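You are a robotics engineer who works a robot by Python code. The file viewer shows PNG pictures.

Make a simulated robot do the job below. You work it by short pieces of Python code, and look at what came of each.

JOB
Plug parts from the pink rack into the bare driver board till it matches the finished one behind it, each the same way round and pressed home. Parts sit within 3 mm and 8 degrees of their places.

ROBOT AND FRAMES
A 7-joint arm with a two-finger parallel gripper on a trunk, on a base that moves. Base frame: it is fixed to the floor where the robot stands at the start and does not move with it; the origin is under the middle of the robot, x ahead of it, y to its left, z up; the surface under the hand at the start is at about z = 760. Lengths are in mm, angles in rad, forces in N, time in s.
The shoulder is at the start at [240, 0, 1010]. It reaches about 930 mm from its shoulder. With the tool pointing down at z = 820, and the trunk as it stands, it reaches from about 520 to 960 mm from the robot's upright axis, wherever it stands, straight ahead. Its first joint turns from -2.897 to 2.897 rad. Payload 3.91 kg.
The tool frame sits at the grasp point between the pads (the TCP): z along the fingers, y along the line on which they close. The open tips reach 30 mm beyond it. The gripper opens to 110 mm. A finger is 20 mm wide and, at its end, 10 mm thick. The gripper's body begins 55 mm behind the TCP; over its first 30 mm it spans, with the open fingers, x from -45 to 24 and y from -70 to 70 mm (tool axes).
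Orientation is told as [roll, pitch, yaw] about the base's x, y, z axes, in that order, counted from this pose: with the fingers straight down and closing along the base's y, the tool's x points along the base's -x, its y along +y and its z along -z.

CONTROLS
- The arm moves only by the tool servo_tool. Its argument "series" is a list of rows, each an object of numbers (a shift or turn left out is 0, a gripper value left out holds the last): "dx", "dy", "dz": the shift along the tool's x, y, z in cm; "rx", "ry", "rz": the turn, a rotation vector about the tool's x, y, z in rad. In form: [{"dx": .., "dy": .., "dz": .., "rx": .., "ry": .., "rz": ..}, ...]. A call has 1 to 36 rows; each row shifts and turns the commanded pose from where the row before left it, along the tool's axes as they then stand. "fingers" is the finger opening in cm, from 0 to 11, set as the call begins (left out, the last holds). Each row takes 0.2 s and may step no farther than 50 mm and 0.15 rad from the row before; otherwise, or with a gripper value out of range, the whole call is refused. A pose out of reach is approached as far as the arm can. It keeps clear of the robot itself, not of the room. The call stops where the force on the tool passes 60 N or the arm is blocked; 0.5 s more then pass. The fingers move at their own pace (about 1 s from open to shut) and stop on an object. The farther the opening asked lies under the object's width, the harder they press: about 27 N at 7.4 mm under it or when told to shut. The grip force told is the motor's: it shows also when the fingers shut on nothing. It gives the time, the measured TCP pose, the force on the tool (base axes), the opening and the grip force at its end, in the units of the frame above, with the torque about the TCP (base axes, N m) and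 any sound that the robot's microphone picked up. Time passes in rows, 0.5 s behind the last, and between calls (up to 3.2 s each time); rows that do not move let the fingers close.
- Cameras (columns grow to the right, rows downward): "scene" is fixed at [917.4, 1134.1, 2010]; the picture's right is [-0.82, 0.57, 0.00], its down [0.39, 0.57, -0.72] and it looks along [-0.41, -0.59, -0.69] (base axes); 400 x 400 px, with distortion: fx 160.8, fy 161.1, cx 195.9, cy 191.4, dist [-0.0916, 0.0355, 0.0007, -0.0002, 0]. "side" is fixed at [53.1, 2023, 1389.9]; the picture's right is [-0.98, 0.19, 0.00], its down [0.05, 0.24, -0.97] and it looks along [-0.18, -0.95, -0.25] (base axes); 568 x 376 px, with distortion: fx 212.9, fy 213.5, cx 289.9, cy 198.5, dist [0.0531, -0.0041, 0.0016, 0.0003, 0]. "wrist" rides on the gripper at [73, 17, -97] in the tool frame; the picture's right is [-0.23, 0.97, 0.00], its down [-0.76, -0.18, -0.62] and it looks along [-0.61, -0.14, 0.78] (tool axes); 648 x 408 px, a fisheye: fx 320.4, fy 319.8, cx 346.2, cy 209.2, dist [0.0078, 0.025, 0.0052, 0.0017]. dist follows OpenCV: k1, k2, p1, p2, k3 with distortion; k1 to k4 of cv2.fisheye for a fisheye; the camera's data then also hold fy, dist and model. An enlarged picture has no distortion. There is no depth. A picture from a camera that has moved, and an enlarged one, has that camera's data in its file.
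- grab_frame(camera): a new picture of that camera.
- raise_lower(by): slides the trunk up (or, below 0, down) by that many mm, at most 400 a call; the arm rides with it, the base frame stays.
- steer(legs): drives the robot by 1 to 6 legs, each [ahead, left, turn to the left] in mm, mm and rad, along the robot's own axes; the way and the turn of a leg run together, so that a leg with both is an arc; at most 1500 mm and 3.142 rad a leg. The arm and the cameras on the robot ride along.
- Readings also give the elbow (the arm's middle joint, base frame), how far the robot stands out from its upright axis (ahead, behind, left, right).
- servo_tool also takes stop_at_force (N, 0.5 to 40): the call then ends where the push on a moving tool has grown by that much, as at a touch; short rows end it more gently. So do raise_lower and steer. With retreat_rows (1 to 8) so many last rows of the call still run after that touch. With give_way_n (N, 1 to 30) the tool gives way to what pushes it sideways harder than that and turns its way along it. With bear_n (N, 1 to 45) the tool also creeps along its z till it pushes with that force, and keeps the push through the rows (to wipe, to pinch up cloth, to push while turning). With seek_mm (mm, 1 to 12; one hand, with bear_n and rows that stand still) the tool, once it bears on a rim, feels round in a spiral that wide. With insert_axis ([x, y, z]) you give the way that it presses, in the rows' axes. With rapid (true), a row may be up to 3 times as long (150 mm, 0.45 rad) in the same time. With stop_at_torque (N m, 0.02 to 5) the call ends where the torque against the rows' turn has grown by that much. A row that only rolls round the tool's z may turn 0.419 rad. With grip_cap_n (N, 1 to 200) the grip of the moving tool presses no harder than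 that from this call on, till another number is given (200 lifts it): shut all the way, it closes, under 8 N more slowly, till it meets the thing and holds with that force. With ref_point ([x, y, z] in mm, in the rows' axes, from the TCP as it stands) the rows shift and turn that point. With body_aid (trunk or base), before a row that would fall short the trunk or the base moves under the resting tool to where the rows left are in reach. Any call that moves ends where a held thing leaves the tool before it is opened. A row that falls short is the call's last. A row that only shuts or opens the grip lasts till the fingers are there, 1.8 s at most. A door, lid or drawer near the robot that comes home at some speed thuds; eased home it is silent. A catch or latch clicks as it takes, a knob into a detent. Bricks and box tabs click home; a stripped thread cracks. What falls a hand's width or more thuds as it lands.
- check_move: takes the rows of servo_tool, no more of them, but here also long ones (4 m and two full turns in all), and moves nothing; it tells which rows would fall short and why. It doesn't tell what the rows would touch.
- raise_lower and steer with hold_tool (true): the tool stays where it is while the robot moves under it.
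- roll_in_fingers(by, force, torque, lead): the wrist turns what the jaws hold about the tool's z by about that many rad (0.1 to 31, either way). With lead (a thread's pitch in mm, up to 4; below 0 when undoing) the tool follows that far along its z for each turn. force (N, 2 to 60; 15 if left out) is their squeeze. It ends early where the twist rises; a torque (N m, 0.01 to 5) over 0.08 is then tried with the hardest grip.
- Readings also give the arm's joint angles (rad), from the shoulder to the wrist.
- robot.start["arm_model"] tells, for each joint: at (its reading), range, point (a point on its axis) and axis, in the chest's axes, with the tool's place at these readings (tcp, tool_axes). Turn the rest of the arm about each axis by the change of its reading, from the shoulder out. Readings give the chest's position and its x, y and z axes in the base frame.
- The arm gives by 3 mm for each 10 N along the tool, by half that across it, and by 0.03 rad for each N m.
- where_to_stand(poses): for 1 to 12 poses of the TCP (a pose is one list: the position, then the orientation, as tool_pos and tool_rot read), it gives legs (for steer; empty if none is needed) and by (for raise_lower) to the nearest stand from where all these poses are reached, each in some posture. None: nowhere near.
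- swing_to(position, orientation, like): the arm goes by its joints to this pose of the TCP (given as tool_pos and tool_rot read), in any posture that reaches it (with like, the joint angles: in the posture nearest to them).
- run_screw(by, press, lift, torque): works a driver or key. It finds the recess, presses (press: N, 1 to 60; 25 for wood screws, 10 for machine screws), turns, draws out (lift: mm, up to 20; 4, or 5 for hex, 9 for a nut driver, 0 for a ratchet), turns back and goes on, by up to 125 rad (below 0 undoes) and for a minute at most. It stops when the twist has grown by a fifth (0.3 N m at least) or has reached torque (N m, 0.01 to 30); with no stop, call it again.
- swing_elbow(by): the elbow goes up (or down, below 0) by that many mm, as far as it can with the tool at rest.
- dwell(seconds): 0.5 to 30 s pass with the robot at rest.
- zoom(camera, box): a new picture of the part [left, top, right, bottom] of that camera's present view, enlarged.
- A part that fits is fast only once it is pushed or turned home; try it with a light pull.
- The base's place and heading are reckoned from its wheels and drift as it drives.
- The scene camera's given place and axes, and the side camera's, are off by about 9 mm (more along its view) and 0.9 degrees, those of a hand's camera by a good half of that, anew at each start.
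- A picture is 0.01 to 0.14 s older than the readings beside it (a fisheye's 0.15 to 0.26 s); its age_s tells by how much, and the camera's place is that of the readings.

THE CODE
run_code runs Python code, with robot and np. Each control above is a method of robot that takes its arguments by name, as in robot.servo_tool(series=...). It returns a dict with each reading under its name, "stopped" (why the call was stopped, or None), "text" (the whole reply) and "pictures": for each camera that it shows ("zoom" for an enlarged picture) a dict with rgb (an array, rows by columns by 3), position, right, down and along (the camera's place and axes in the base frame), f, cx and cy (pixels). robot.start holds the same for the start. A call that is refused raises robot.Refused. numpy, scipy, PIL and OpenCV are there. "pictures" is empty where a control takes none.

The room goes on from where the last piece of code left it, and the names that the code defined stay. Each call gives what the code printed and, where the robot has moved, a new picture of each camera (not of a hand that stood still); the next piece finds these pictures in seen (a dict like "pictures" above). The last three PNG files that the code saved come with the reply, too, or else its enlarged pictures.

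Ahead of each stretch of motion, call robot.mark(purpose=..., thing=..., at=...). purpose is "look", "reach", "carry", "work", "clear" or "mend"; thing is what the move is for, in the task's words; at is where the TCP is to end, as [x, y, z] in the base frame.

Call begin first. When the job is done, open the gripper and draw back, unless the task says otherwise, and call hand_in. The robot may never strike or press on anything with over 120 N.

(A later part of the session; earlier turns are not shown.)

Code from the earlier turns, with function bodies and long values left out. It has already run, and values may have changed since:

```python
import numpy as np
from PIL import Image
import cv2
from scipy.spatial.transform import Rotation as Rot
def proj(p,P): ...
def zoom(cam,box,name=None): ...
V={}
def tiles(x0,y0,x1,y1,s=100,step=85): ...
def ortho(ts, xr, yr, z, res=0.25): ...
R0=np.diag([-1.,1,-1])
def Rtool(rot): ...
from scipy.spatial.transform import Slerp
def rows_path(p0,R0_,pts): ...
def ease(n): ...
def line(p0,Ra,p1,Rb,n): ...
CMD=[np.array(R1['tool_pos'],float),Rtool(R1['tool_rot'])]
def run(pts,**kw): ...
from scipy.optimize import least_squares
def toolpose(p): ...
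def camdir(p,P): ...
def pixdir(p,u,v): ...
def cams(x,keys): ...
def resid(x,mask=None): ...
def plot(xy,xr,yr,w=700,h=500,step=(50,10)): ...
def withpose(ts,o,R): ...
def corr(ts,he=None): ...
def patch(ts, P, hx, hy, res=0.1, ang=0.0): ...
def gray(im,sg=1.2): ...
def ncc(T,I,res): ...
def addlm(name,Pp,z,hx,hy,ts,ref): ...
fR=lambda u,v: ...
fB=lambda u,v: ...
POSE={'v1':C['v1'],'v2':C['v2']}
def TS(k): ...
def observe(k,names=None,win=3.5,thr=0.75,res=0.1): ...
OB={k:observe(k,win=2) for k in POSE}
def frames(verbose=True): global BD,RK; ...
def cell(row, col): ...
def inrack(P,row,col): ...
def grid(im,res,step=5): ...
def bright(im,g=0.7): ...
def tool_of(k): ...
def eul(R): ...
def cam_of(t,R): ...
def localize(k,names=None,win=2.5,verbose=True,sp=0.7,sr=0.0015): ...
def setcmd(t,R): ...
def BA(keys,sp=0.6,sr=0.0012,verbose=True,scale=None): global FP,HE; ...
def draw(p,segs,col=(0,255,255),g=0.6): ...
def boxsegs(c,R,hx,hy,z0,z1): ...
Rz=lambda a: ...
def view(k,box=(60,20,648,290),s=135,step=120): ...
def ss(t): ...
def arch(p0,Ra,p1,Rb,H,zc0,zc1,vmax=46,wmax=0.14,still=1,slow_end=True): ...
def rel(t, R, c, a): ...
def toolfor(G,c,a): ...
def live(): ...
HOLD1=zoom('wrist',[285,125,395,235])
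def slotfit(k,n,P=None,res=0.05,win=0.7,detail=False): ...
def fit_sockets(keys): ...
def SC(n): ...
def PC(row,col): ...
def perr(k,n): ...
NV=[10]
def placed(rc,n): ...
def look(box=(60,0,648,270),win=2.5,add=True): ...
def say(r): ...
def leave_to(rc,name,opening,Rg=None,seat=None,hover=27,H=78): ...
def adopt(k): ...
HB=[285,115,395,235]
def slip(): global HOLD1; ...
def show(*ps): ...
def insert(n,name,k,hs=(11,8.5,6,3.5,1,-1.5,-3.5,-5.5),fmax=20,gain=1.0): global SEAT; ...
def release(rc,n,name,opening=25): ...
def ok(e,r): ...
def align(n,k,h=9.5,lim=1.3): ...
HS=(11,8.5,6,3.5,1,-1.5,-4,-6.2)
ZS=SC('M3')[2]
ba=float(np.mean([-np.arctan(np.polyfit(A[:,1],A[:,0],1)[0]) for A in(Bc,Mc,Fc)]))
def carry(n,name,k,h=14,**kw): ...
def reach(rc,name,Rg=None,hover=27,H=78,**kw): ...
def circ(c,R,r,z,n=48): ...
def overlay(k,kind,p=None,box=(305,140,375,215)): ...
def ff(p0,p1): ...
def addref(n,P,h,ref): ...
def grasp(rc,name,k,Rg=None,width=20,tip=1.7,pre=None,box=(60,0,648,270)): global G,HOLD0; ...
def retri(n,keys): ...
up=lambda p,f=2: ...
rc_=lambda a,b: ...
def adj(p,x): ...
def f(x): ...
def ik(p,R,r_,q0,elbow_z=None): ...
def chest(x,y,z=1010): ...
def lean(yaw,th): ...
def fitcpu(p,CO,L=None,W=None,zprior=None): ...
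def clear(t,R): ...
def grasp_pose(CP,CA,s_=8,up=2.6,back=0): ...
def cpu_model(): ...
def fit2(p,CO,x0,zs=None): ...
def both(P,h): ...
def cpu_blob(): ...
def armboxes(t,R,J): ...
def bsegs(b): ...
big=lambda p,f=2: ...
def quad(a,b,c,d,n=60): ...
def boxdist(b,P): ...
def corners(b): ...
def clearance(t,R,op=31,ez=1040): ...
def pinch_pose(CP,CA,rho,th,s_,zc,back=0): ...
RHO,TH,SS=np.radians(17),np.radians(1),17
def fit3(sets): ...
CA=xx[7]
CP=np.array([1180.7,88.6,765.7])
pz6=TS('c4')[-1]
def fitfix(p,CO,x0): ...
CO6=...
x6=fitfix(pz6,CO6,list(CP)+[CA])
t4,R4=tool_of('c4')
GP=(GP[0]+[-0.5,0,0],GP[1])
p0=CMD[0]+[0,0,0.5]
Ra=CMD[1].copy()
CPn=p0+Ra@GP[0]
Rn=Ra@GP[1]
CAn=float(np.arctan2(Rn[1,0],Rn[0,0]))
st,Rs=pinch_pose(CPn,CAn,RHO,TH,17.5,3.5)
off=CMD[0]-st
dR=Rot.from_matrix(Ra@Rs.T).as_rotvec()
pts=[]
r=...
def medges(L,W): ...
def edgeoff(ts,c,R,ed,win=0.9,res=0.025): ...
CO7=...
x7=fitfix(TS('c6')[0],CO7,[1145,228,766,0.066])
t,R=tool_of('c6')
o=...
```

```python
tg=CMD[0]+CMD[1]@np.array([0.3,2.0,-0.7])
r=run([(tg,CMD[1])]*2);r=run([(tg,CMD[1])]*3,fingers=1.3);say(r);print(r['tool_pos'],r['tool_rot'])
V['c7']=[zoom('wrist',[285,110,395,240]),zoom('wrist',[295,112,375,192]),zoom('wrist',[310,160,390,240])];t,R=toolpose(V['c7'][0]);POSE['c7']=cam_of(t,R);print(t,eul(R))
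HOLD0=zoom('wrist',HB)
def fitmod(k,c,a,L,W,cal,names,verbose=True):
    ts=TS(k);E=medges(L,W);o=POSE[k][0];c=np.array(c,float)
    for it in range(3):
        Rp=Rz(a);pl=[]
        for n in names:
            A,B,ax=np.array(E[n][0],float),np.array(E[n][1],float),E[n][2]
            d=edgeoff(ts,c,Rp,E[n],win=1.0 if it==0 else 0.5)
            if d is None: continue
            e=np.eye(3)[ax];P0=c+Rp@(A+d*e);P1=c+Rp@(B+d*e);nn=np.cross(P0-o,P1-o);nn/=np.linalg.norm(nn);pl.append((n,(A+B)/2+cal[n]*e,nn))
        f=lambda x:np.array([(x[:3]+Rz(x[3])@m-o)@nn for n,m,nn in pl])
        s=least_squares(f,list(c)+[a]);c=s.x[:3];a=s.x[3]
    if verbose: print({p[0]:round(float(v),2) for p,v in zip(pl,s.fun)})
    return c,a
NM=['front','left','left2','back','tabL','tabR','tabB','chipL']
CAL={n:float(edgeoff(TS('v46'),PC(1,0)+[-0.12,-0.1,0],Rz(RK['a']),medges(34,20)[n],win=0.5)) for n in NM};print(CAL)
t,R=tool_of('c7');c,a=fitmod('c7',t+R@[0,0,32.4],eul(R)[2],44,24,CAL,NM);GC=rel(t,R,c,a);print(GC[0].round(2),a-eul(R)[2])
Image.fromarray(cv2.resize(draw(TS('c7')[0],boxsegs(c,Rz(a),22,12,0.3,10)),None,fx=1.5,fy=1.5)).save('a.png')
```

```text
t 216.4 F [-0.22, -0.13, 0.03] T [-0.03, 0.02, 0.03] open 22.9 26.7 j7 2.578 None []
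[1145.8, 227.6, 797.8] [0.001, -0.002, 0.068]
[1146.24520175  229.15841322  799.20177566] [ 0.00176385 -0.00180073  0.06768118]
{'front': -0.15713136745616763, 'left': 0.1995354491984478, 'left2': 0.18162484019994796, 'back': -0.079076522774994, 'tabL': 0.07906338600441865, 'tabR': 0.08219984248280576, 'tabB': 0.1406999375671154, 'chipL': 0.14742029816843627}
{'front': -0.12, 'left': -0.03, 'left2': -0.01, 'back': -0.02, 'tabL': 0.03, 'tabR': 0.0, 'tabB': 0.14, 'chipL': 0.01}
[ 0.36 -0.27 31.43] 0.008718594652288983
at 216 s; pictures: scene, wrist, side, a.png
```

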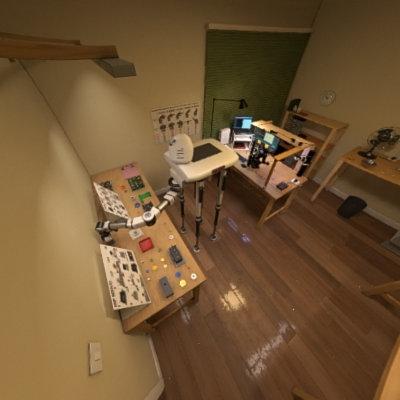

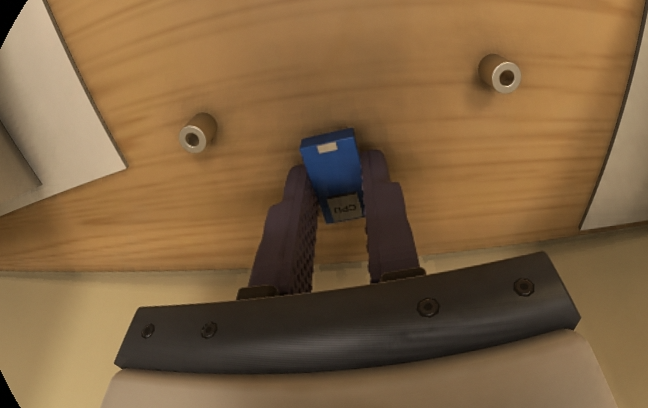

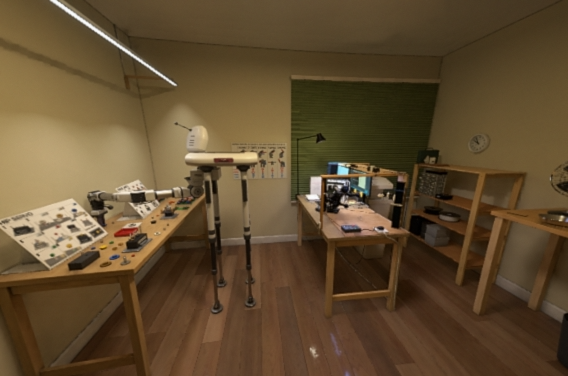

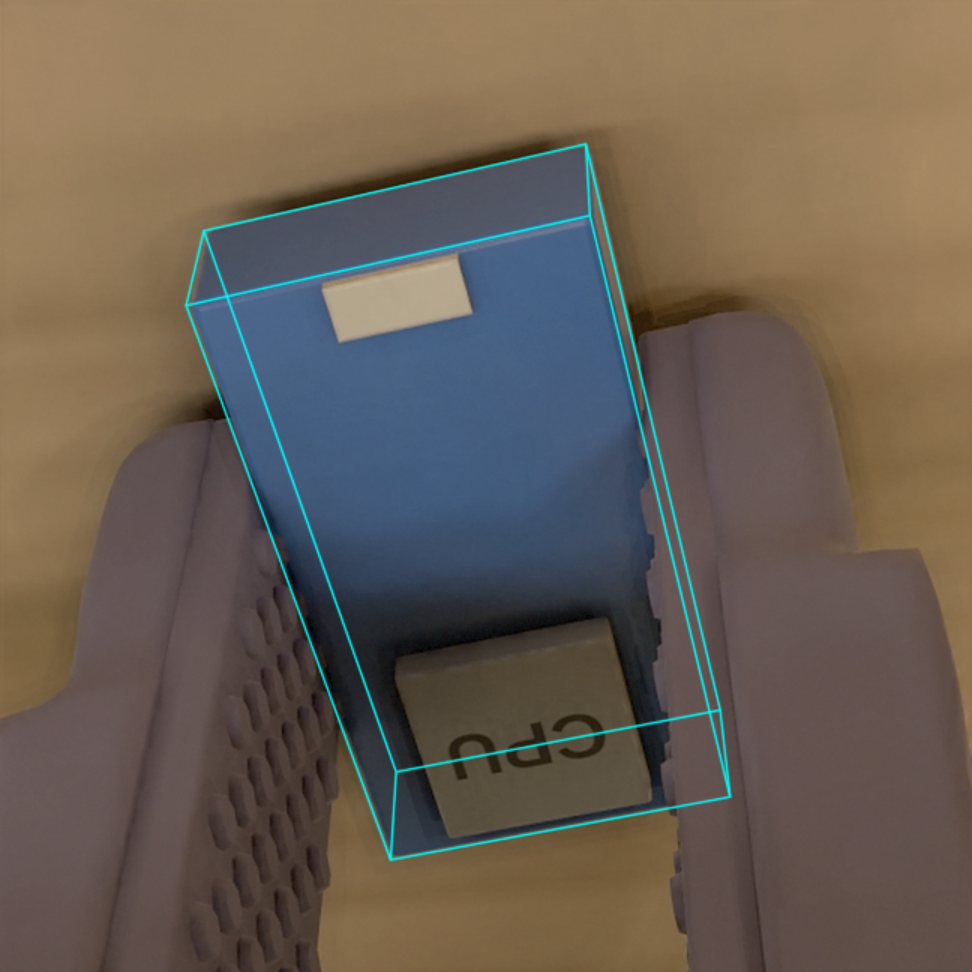

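```python
G=(np.array([0.5,-0.23,31.2]),GC[1]@Rz(-0.005))
p0=CMD[0].copy();Ra=CMD[1].copy();top=np.array([821,205,905.]);Rb=Rtool([0,0,-0.046]);sl=Slerp([0,1],Rot.from_matrix([Ra,Rb]))
pts=[(p0+[0,0,7],Ra)]
for a,b in zip(ease(10),np.linspace(0.1,1,10)):
    q=p0+(top-p0)*a;q[2]=p0[2]+7+(top[2]-p0[2]-7)*(1-(1-b)**2.2);pts.append((q,sl(min(a,1)).as_matrix()))
print([(c[0][1],c[1][1]) for c in [clearance(p,R,23,1000) for p,R in pts]])
print(robot.check_move(series=rows_path(CMD[0],CMD[1],pts))['text'])
robot.mark(purpose='carry',thing='CPU',at=(SC('F5')+[0,0,31.2]).tolist())
r=run(pts);say(r);print(r['tool_pos'],r['elbow'])
if r['grip_force']>20 and r['opening']>20:
    r=robot.steer(legs=[[-145,-575,0]]);print(r['text']);RS2=r
slip()
Image.fromarray(np.hstack([bright(HOLD0['rgb']),bright(HOLD1['rgb'])])).save('a.png')
```

```text
[(np.float64(23.8), np.float64(92.8)), (np.float64(42.4), np.float64(82.4)), (np.float64(67.7), np.float64(65.8)), (np.float64(99.4), np.float64(62.3)), (np.float64(135.6), np.float64(61.6)), (np.float64(174.5), np.float64(63.6)), (np.float64(214.0), np.float64(84.0)), (np.float64(252.2), np.float64(111.1)), (np.float64(286.9), np.float64(131.7)), (np.float64(316.0), np.float64(151.4)), (np.float64(337.3), np.float64(166.4))]
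every row is in reach
t 219.1 F [0.4, 0.2, 0.0] T [-0.02, -0.03, 0.0] open 22.9 27.1 j7 1.997 None []
[819.7, 203.4, 902.8] [656.0, 522.5, 1078.6]
clock: 224.0
tool_pos: [675.4, -391.7, 902.3]
tool_rot: [0.001, 0.003, -0.053]
wrist_force: [-0.5, -0.3, -0.1]
ft_torque: [0.0, 0.04, 0.01]
opening: 22.9
grip_force: 26.8
joint angles: [-1.173, 1.742, 1.33, 2.328, 1.279, 1.627, 1.998]
elbow: [512.8, -69.4, 1078.8]
trunk travel left (down, up): [-524.0, 158.0]
robot x, y, heading: [101.6, -379.7, -0.007]
stands out: [623.0, 340.0, 376.0, 340.0]
chest position: [240.8, -381.2, 1008.8]
chest axes: [[1.0, -0.0098, -0.0003], [0.0098, 1.0, 0.0001], [0.0003, -0.0001, 1.0]]
  slip in hand [ 0.08 -0.14] 0.81
at 224 s; pictures: scene, wrist, side, a.png
```

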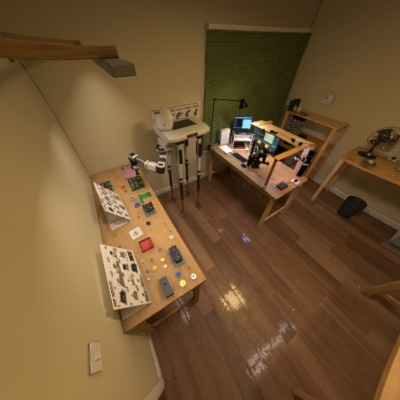

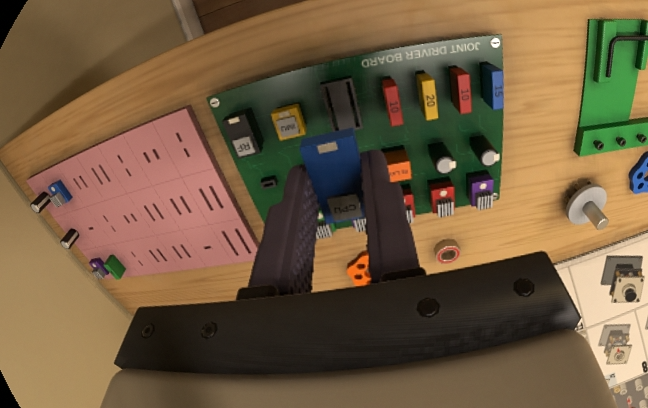

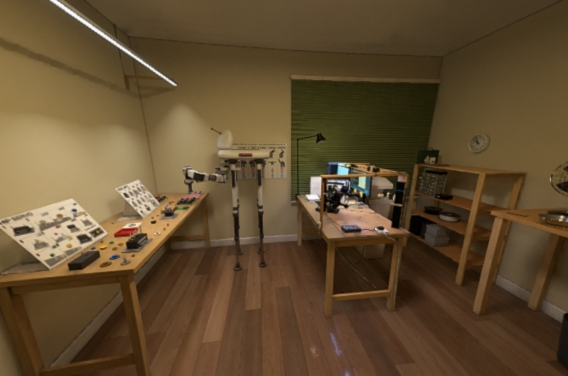

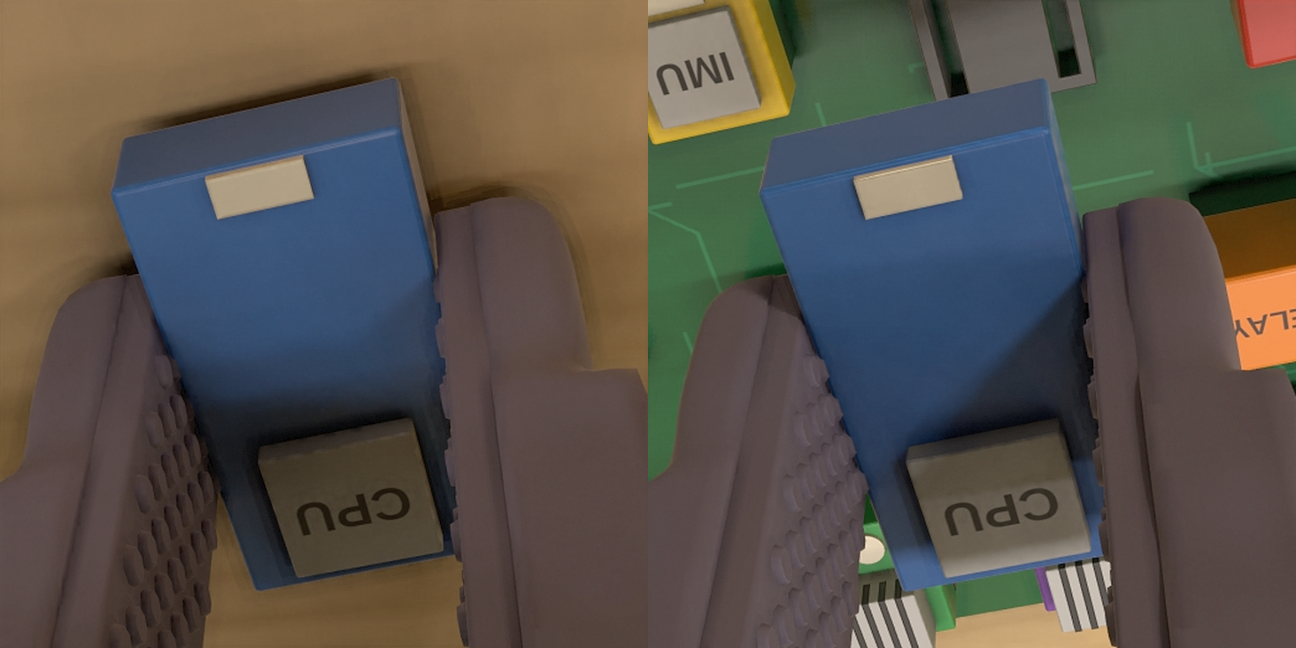

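```python
r=robot.dwell(seconds=0.5)
_toolpose=toolpose
DT=[np.eye(3),np.zeros(3)]
def toolpose(p):
    t,R=_toolpose(p)
    if p.get('late'): return DT[0]@t+DT[1],DT[0]@R
    return t,R
def view(k,box=(60,20,648,290),s=135,step=120):
    V[k]=[dict(p,late=True) for p in tiles(*box,s=s,step=step)]
NV[0]+=1;k='v%d'%NV[0];view(k,(20,0,560,280),s=110,step=100)
t,R=localize(k,[n for n in live() if n[0] in'xs' or n in('F5','pF7','pF4','RF')],win=11,sp=8,sr=0.006)
t0,R0_=_toolpose(V[k][0]);da=Rot.from_matrix(R@R0_.T).as_rotvec()[2];DT=[Rz(da),t-Rz(da)@t0]
t,R=localize(k,live(),win=2,sp=2,sr=0.003);da=Rot.from_matrix(R@R0_.T).as_rotvec()[2];DT=[Rz(da),t-Rz(da)@t0];print('drift',(t-t0).round(2),round(da,4))
adopt(k);perr(k,'F5');KH=k
CMD[1]=Rz(eul(R)[2]+0.046)@CMD[1];CMD[0]=t.copy()
tg,Rt=toolfor(G,SC('F5')+[0,0,13],ba);Rc=Rz(Rot.from_matrix(Rt@R.T).as_rotvec()[2])@CMD[1];d=tg-t
if len(OB[k])>12:
    pts=[(t+d*np.array([a,a,b]),Rc) for a,b in((0.4,0.12),(0.85,0.4),(1,0.7),(1,0.92),(1,1))]
    r=run(pts+[pts[-1]]*3);say(r);k,t,R=look();e=perr(k,'F5')
    pz7=withpose([zoom('wrist',[280,95,400,235])],*POSE[k])[0]
    c=t+R@G[0];Image.fromarray(cv2.resize(draw(pz7,boxsegs(c,R@G[1],22,12,0.3,10)+boxsegs(SC('F5')+Rz(ba)@[0,8,0],Rz(ba),18.4,1.6,0,0)+boxsegs(SC('F5')+Rz(ba)@[0,-8,0],Rz(ba),18.4,1.6,0,0)),None,fx=1.5,fy=1.5)).save('a.png')
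```

```text
v69 tool [ 673.66 -390.83  904.62] [-0.0012  0.0036 -0.0449] corr [-1.76  1.05  0.29] [0.0003 0.0008 0.0082] n 10 res 0.49 bad [] sd [0.18 0.16 0.09]
v69 tool [ 673.48 -390.96  904.67] [-0.      0.0023 -0.0446] corr [-0.17 -0.14  0.05] [ 0.0014 -0.0005  0.0002] n 35 res 0.69 bad [] sd [0.07 0.04 0.06]
drift [-1.93  0.92  0.34] 0.0084
  seen on board: pM2 off [-0.09 -0.18] 0.97
  seen on board: pF6 off [-0.24  0.11] 0.99
  seen on board: pF3 off [0.35 0.  ] 0.99
  seen on board: pF2 off [-0.45 -0.05] 0.99
  seen on board: pF1 off [-0.06 -0.06] 0.98
part - socket [-0.27 -1.78 92.06] [-0.0018  0.0041  0.0039]
t 226.2 F [0.31, 0.16, 0.06] T [-0.01, 0.01, 0.02] open 22.9 27.1 j7 1.984 None []
v70 tool [ 673.39 -389.9   825.62] [-0.0002  0.0017 -0.0448] corr [ 1.31 -1.52 -0.77] [-0.0019  0.0002  0.    ] n 23 res 0.49 bad [] sd [0.04 0.03 0.04]
  actual - commanded [-0.28 -0.65  0.01] [-0.0001  0.0017  0.0037]
part - socket [-0.38 -0.74 13.02] [-0.0019  0.0035  0.0037]
at 226 s; pictures: scene, wrist, side, a.png
```

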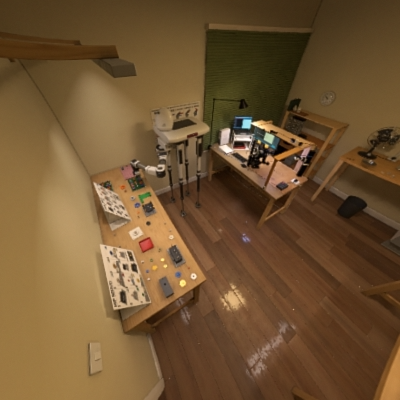

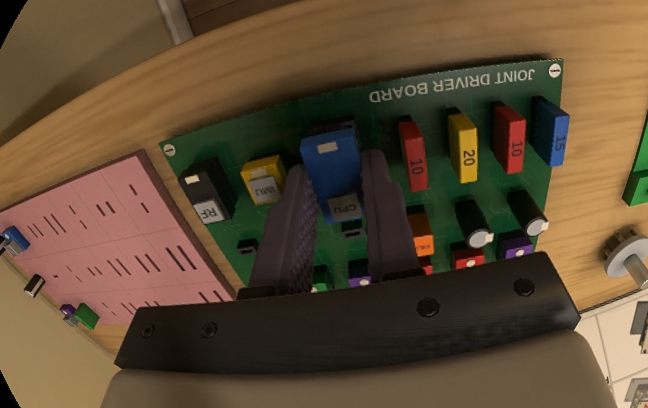

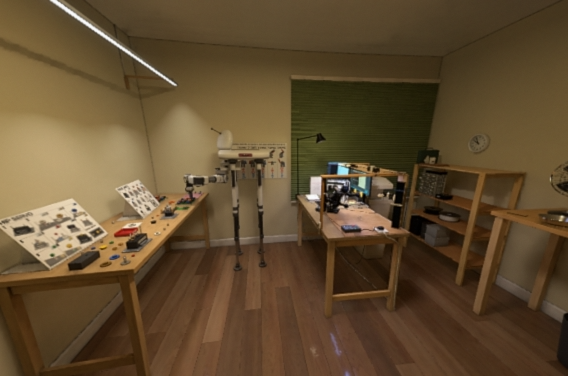

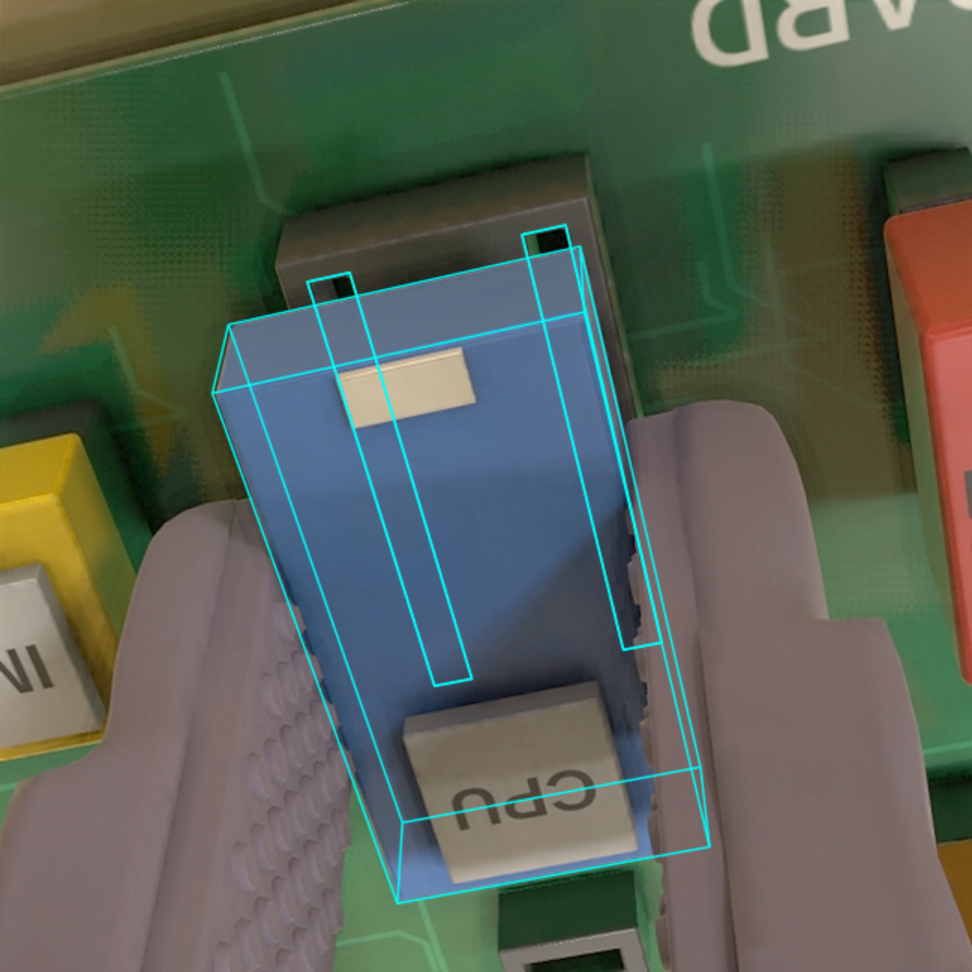

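```python
k,e,r=insert('F5','CPU',k,HS);H1=HOLD1
Image.fromarray(bright(zoom('wrist',[280,95,400,235])['rgb'])).save('a.png')
```

```text
part - socket [-0.38 -0.74 13.02] [-0.0019  0.0035  0.0037]
t 228.4 F [1.39, -1.98, 13.5] T [-0.01, -0.04, -0.02] open 22.9 27.0 j7 1.984 None ['heard: snap']
v71 tool [ 674.14 -389.24  812.29] [-0.0013 -0.0018 -0.0445] corr [ 0.91 -1.02 -0.53] [-0.0003 -0.0009 -0.0002] n 19 res 0.45 bad [] sd [0.04 0.04 0.04]
  actual - commanded [ 0.33 -0.05  5.89] [-0.0014 -0.0017  0.004 ]
part - socket [ 0.46 -0.08 -0.31] [-0.0031  0.      0.004 ]
  slip in hand [ 1.19 -2.01] 0.73
at 228 s; pictures: scene, wrist, side, a.png
```

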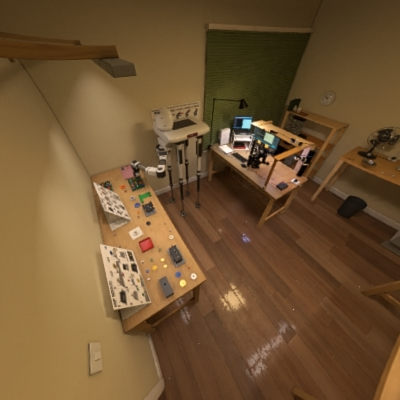

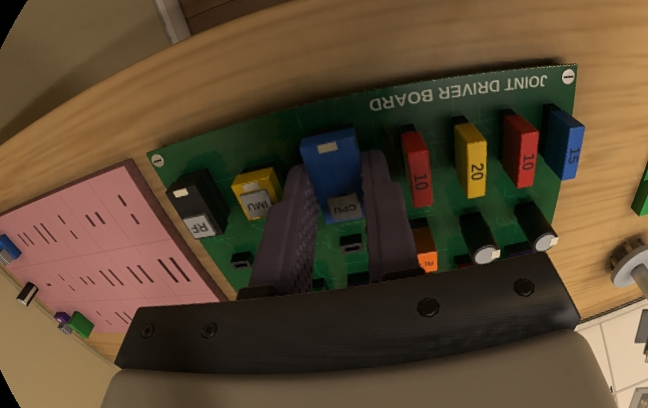

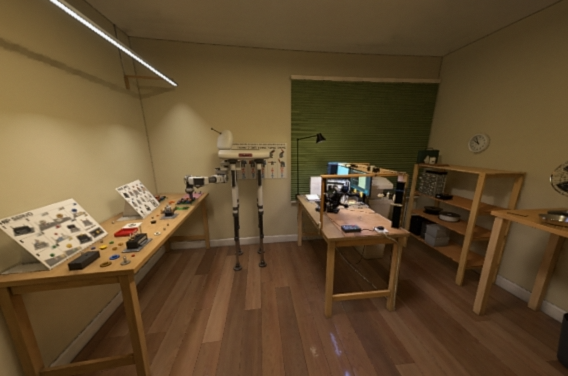

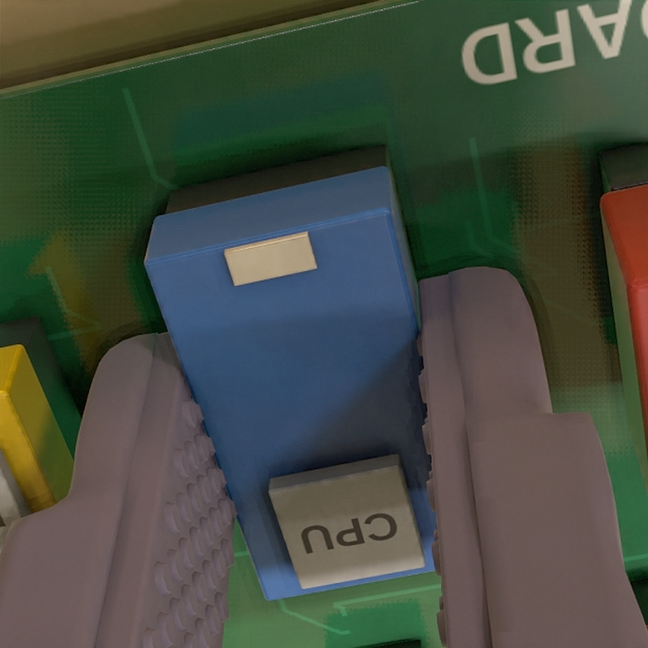

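```python
release((0,0),'F5','CPU',opening=29)
ims=[]
KW=['v3','v49','v53','v47','v55','v67']
for kk in KW:
    ts=TS(kk)+(withpose(V['v3w'],*POSE['v3']) if kk=='v3' else [])
    im=patch(ts,np.array([540,-820,100.]),25,45,0.25,-0.0455);ims.append(grid(bright(im,0.6),0.25,10))
Image.fromarray(np.vstack([np.hstack(ims[:3]),np.hstack(ims[3:])])).save('a.png')
print([POSE[kk][0].round(0).tolist() for kk in KW])
ims=[grid(bright(patch(TS(kk),PC(*rc)+[0,-55,-10],15,25,0.125,RK['a']),0.6),0.125,5) for kk,rc in(('v58',(0,6)),('v62',(1,6)),('v49',(2,6)))]
Image.fromarray(np.hstack(ims)).save('b.png')
```

```text
t 229.4 F [0.7, -0.3, -0.3] T [-0.01, 0.01, 0.02] open 28.8 0.0 j7 1.984 None []
[[586.0, -627.0, 955.0], [580.0, -659.0, 927.0], [588.0, -507.0, 926.0], [592.0, -441.0, 927.0], [596.0, -328.0, 932.0], [599.0, -253.0, 933.0]]
at 229 s; pictures: scene, wrist, side, a.png, b.png
```

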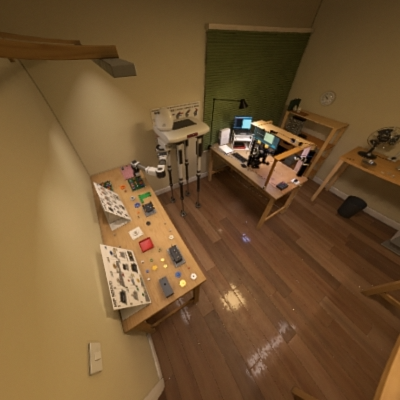

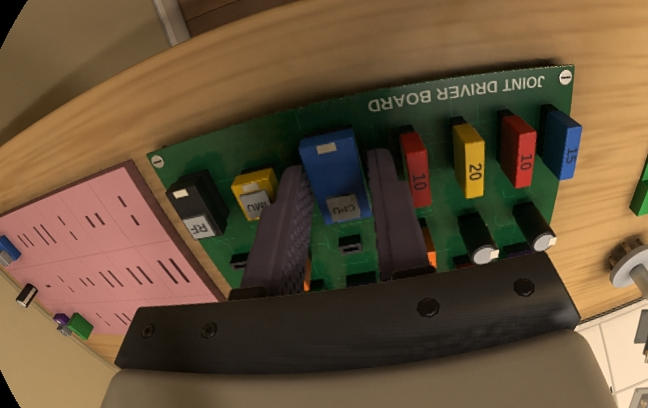

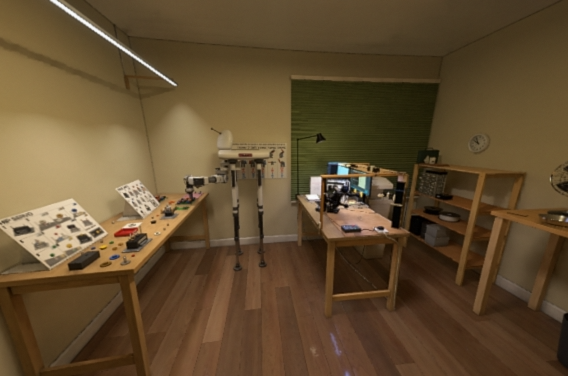

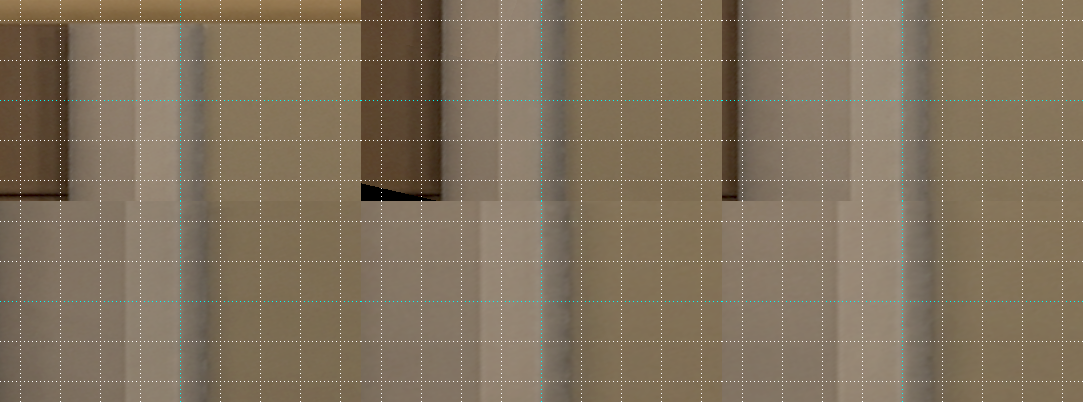

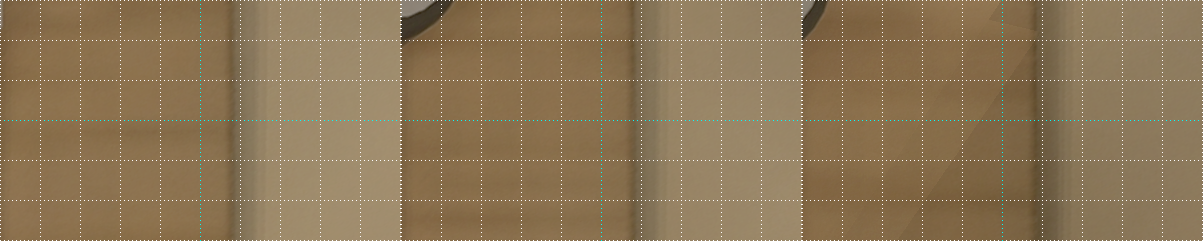

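```python
RY=Rtool([0,0,-0.0465])
k=reach((0,6),'purple driver')
print(len(OB[k]))
if len(OB[k])>=5:
    k=grasp((0,6),'purple driver',k,tip=2.3,pre=25)
    Image.fromarray(overlay(k,(26,20,9),box=(285,125,395,235))).save('a.png')
```

```text
t 233.3 F [0.41, 0.22, -0.29] T [-0.02, 0.0, 0.01] open 28.8 0.0 j7 1.738 None []
v72 tool [ 775.45 -763.61  828.5 ] [ 0.0036  0.0063 -0.0463] corr [-0.51 -0.54 -0.26] [-0.0008  0.0006 -0.001 ] n 9 res 0.78 bad [] sd [0.09 0.06 0.16]
  actual - commanded [0.09 1.59 0.47] [0.0039 0.0061 0.0002]
9
t 234.5 F [0.3, -0.5, 0.0] T [-0.02, 0.02, -0.03] open 24.9 0.0 j7 1.737 None []
t 235.4 F [0.13, 0.82, 0.11] T [0.05, 0.02, -0.02] open 18.9 24.0 j7 1.733 None []
v73 tool [ 775.14 -765.75  802.07] [ 0.0038  0.0016 -0.0466] corr [-0.53  0.6  -0.46] [-0.0014  0.0013  0.0005] n 7 res 0.62 bad [] sd [0.08 0.05 0.16]
  actual - commanded [-0.21 -0.54 -1.26] [ 0.0039  0.0014 -0.0001]
  shift [ 0.16 -0.63  0.  ] G [-0.42 -0.19 31.04]
at 235 s; pictures: scene, wrist, side, a.png
```

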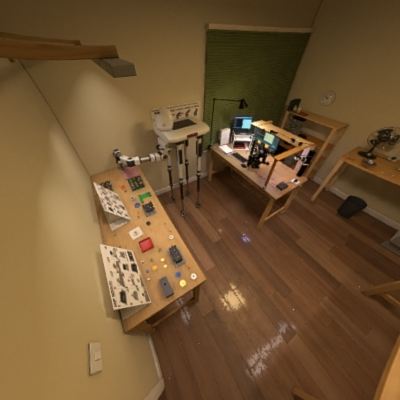

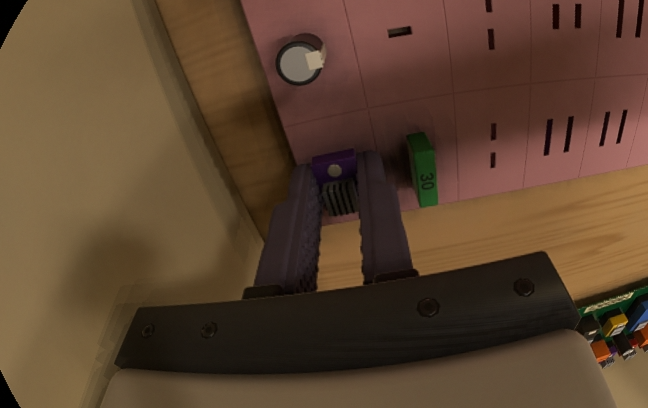

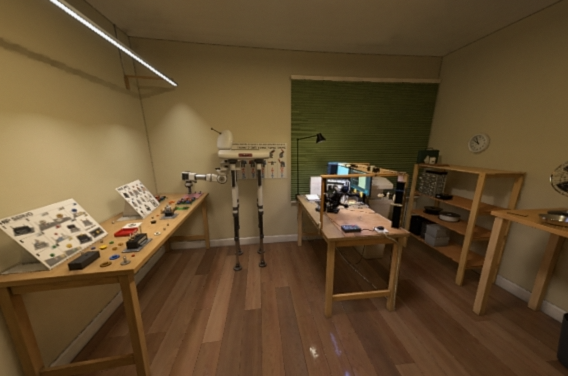

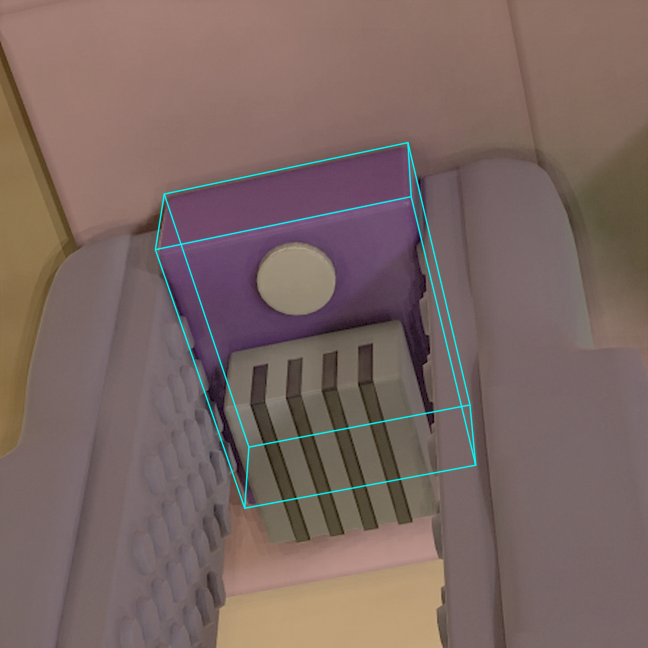

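```python
addref('e24',PC(2,4),(9,10),'v61');addref('e04',PC(0,4),(14,4),'v72');addref('e14',PC(1,4),(14,4),'v72')
k=carry('B6','purple driver',k)
k=align('B6',k,lim=2.0)
k,e,r=insert('B6','purple driver',k,HS);H1=HOLD1
if ok(e,r):
    release((0,6),'B6','purple driver')
    k=reach((1,6),'capacitor')
    if len(OB[k])>=5:
        k=grasp((1,6),'capacitor',k,width=16,tip=4.5,pre=21.5)
        Image.fromarray(np.hstack([bright(H1['rgb']),overlay(k,'cap')])).save('a.png')
else: show(H1)
```

```text
t 238.7 F [0.21, -0.05, -0.24] T [-0.03, -0.03, 0.0] open 18.9 24.1 j7 1.962 None []
v74 tool [ 763.68 -471.46  827.57] [ 0.0025  0.0017 -0.0453] corr [ 0.95  0.27 -0.33] [ 0.0004 -0.0013  0.0014] n 21 res 0.63 bad [] sd [0.04 0.05 0.04]
  actual - commanded [-1.67 -0.98  0.38] [0.0025 0.0016 0.0001]
  seen on board: pM5 off [-0.47  0.11] 0.97
  slip in hand [0.02 0.01] 0.93
part - socket [-1.63 -1.11 15.08] [-0.0013  0.0001  0.0001]
part - socket [-1.63 -1.11 15.08] [-0.0013  0.0001  0.0001]
part - socket [-1.63 -1.11 15.08] [-0.0013  0.0001  0.0001]
t 240.9 F [-2.07, -0.56, 14.09] T [-0.06, 0.05, 0.01] open 18.9 24.3 j7 1.969 None ['heard: snap']
v75 tool [ 765.69 -470.47  812.2 ] [-0.002  -0.0003 -0.046 ] corr [-0.21 -0.37 -0.3 ] [ 0.0003 -0.0002  0.0003] n 20 res 0.55 bad [] sd [0.04 0.05 0.04]
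  actual - commanded [ 0.33 -0.04  5.9 ] [-0.002  -0.0002 -0.0007]
part - socket [ 0.41 -0.19 -0.3 ] [-0.0058 -0.0019 -0.0006]
  slip in hand [ 0.01 -0.  ] 0.95
t 241.8 F [-0.7, -0.3, -0.6] T [0.02, 0.0, -0.02] open 25.1 0.2 j7 1.969 None []
t 245.1 F [-0.3, 0.08, 0.1] T [-0.03, -0.01, -0.01] open 25.1 0.1 j7 1.573 None []
v76 tool [ 716.74 -761.62  827.95] [ 0.0019  0.0013 -0.0471] corr [ 0.17 -0.27 -0.93] [0.0007 0.0007 0.0001] n 19 res 0.91 bad [] sd [0.06 0.04 0.11]
  actual - commanded [ 1.45  0.82 -0.08] [ 0.0019  0.0012 -0.0006]
t 246.3 F [0.4, -0.6, 0.2] T [0.0, -0.02, 0.0] open 21.2 0.1 j7 1.564 None []
t 247.6 F [-0.21, 0.03, 0.09] T [0.01, 0.0, 0.01] open 14.5 23.4 j7 1.564 None []
v77 tool [ 714.88 -762.4   806.36] [ 0.0023  0.0005 -0.0469] corr [ 0.96  0.32 -0.48] [ 0.0003  0.0009 -0.0007] n 16 res 0.94 bad [] sd [0.06 0.04 0.12]
  actual - commanded [-0.42  0.04  0.83] [ 0.0023  0.0004 -0.0004]
  shift None G [-0.44 -0.1  35.33]
at 248 s; pictures: scene, wrist, side, a.png
```

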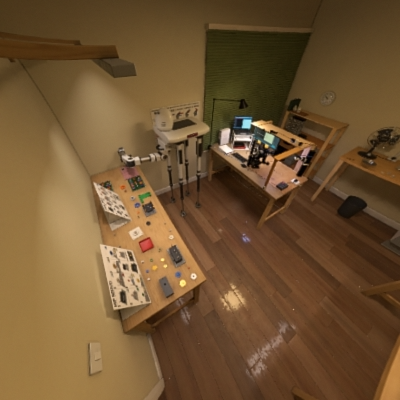

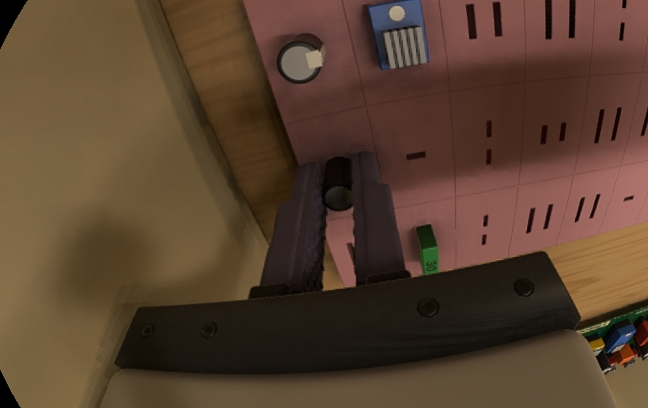

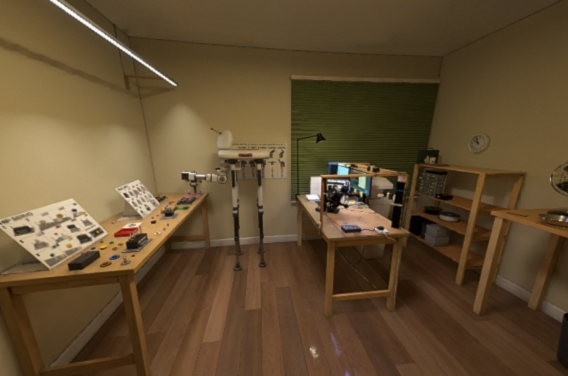

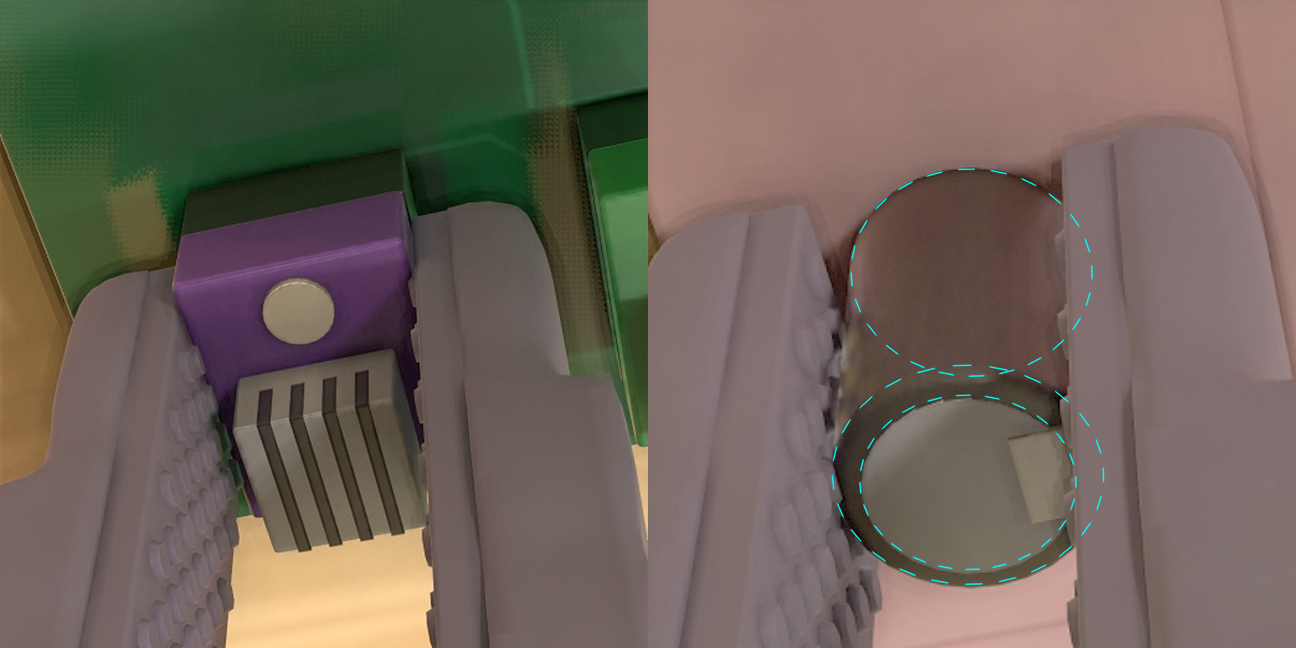

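```python
k=carry('M4','capacitor',k,h=15)
k=align('M4',k,lim=2.0)
k,e,r=insert('M4','capacitor',k,HS);H1=HOLD1
if ok(e,r):
    release((1,6),'M4','capacitor',opening=21.5)
    k=reach((2,6),'capacitor')
    if len(OB[k])>=5:
        k=grasp((2,6),'capacitor',k,width=16,tip=4.5)
        Image.fromarray(np.hstack([bright(H1['rgb']),overlay(k,'cap')])).save('a.png')
else: show(H1)
```

```text
t 251.3 F [-0.03, -0.14, -0.78] T [-0.01, -0.03, 0.02] open 14.5 23.2 j7 2.051 None []
v78 tool [ 725.48 -396.58  832.22] [ 0.0018  0.0014 -0.0458] corr [0.29 0.57 0.39] [0.0012 0.0014 0.0005] n 28 res 0.64 bad [] sd [0.04 0.03 0.04]
  actual - commanded [ 0.87  0.02 -0.19] [ 0.0019  0.0013 -0.0004]
  slip in hand [-0.01  0.02] 0.66
part - socket [ 0.83  0.04 15.51] [-0.0004  0.0009 -0.    ]
part - socket [ 0.83  0.04 15.51] [-0.0004  0.0009 -0.    ]
part - socket [ 0.83  0.04 15.51] [-0.0004  0.0009 -0.    ]
t 253.5 F [-0.85, 1.15, 15.15] T [0.05, 0.04, 0.0] open 14.5 23.4 j7 2.047 None ['heard: snap']
v79 tool [ 724.25 -396.87  816.74] [ 0.0021 -0.0021 -0.0459] corr [ 1.43 -0.49 -0.06] [-0.0026  0.0012  0.0002] n 22 res 0.55 bad [] sd [0.03 0.03 0.04]
  actual - commanded [-0.4  -0.28  6.23] [ 0.002  -0.0022 -0.0005]
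part - socket [-0.24 -0.29  0.03] [-0.0002 -0.0026 -0.0001]
  slip in hand [0.04 0.02] 0.62
t 254.5 F [-0.4, 0.1, 0.7] T [0.0, -0.04, -0.01] open 21.8 0.0 j7 2.047 None []
t 258.2 F [0.06, -0.09, -0.34] T [0.02, 0.02, 0.01] open 21.8 0.0 j7 1.4 None []
v80 tool [ 653.35 -759.41  826.83] [-0.0011  0.0031 -0.0463] corr [-0.64  0.15  0.28] [ 0.0006 -0.0001  0.0011] n 13 res 0.8 bad [] sd [0.11 0.07 0.17]
  actual - commanded [-1.88  0.26 -1.2 ] [-0.001   0.0032  0.0002]
t 259.4 F [-0.4, -0.2, 0.2] T [-0.01, -0.01, -0.01] open 21.8 0.1 j7 1.408 None []
t 260.5 F [-0.31, -0.25, -0.16] T [-0.03, 0.01, 0.0] open 14.5 25.5 j7 1.408 None []
v81 tool [ 657.66 -759.51  806.28] [-0.0016  0.0029 -0.0465] corr [-0.34  0.26  0.27] [0.0001 0.0007 0.0003] n 11 res 0.83 bad [] sd [0.11 0.07 0.16]
  actual - commanded [2.42 0.16 0.75] [-0.0015  0.0029 -0.    ]
  shift None G [ 2.31 -0.22 35.26]
at 261 s; pictures: scene, wrist, side, a.png
```

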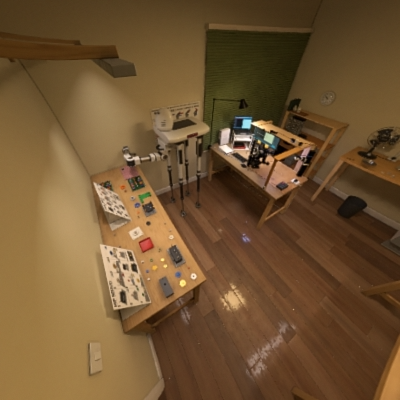

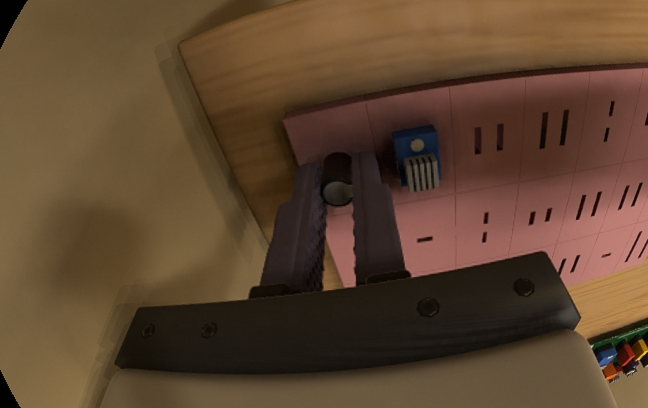

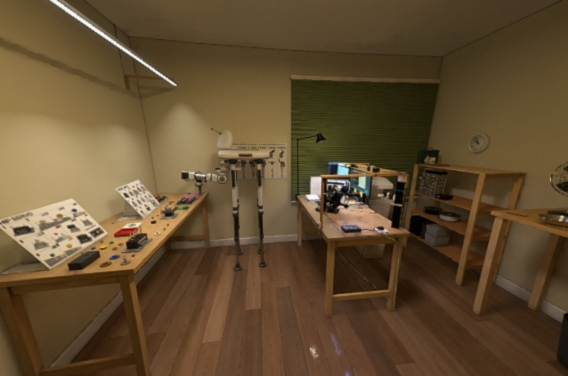

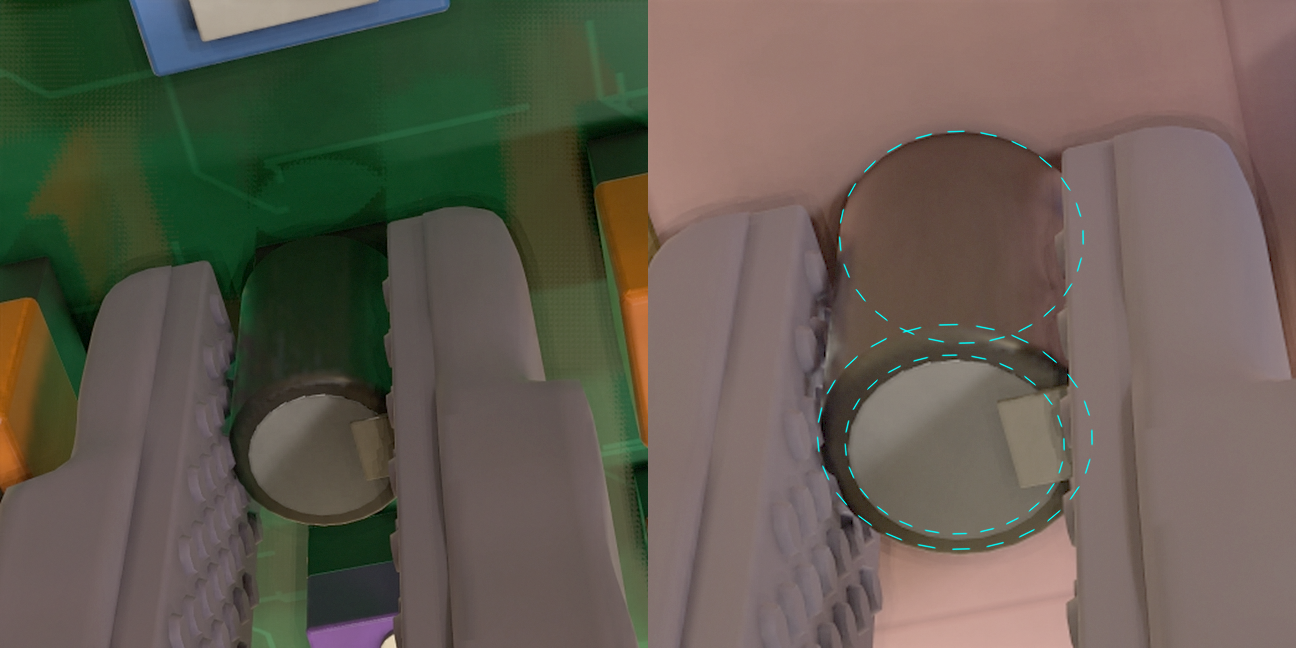

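```python
k=carry('M6','capacitor',k,h=15)
k=align('M6',k,lim=2.0)
k,e,r=insert('M6','capacitor',k,HS);H1=HOLD1
if ok(e,r):
    release((2,6),'M6','capacitor',opening=24)
    p0=CMD[0].copy();fin_=np.array([715,-398,945.])
    robot.mark(purpose='clear',thing='driver board',at=fin_.tolist())
    r=run([(p0+[0,0,8],CMD[1]),(p0+[0,0,26],CMD[1]),(p0+[0,3,46],CMD[1])]);say(r)
    pts=line(CMD[0],CMD[1],fin_,RY,4)
    r=run(pts+[pts[-1]]*4,fingers=11);say(r)
    NV[0]+=1;k='v%d'%NV[0];view(k,(20,0,560,280),s=105,step=90);t,R=localize(k,live(),win=3);KF=k
    Image.fromarray(bright(ortho(TS(k),(615,815),(-510,-240),ZS+12,0.22),0.85)).save('b.png')
show(H1)
```

```text
t 263.8 F [0.1, 0.39, -0.25] T [-0.03, 0.02, -0.02] open 14.5 25.1 j7 1.883 None []
v82 tool [ 722.93 -468.82  832.88] [-0.002   0.0037 -0.046 ] corr [ 0.37  0.11 -0.06] [ 0.0007  0.0003 -0.0004] n 35 res 0.62 bad [] sd [0.03 0.03 0.03]
  actual - commanded [-1.27 -0.26  0.51] [-0.0018  0.0038 -0.0006]
  seen on board: pM4 off [-0.18 -0.22] 0.96
  slip in hand [-0.02  0.03] 0.82
part - socket [-1.29 -0.33 16.21] [-0.0004  0.0009 -0.0006]
part - socket [-1.29 -0.33 16.21] [-0.0004  0.0009 -0.0006]
part - socket [-1.29 -0.33 16.21] [-0.0004  0.0009 -0.0006]
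t 266.0 F [-1.37, 0.37, 14.62] T [0.01, 0.09, 0.0] open 14.5 24.9 j7 1.883 None ['heard: snap']
v83 tool [ 723.91 -468.8   816.68] [-0.0016  0.0022 -0.0457] corr [ 0.53 -1.33 -0.47] [-0.0002  0.0007  0.002 ] n 30 res 0.63 bad [] sd [0.03 0.03 0.03]
  actual - commanded [-0.32 -0.25  6.21] [-0.0015  0.0023 -0.0004]
part - socket [-0.25 -0.25  0.  ] [-0.     -0.0006 -0.0004]
  slip in hand [-0.09  0.04] 0.83
t 266.9 F [0.5, 0.2, -0.8] T [0.02, -0.02, -0.03] open 23.6 0.1 j7 1.883 None []
t 268.0 F [-0.5, -0.6, 0.2] T [0.02, -0.01, -0.02] open 23.6 0.0 j7 1.899 None []
t 269.7 F [-0.2, 0.3, -0.03] T [-0.05, -0.03, 0.02] open 109.3 0.0 j7 2.059 None []
v84 tool [ 715.74 -397.62  944.01] [ 0.0003  0.0049 -0.0466] corr [ 0.02 -0.48  0.1 ] [-0.0004  0.0005  0.0018] n 40 res 0.69 bad [] sd [0.08 0.05 0.07]
at 270 s; pictures: scene, wrist, side, b.png, a.png
```

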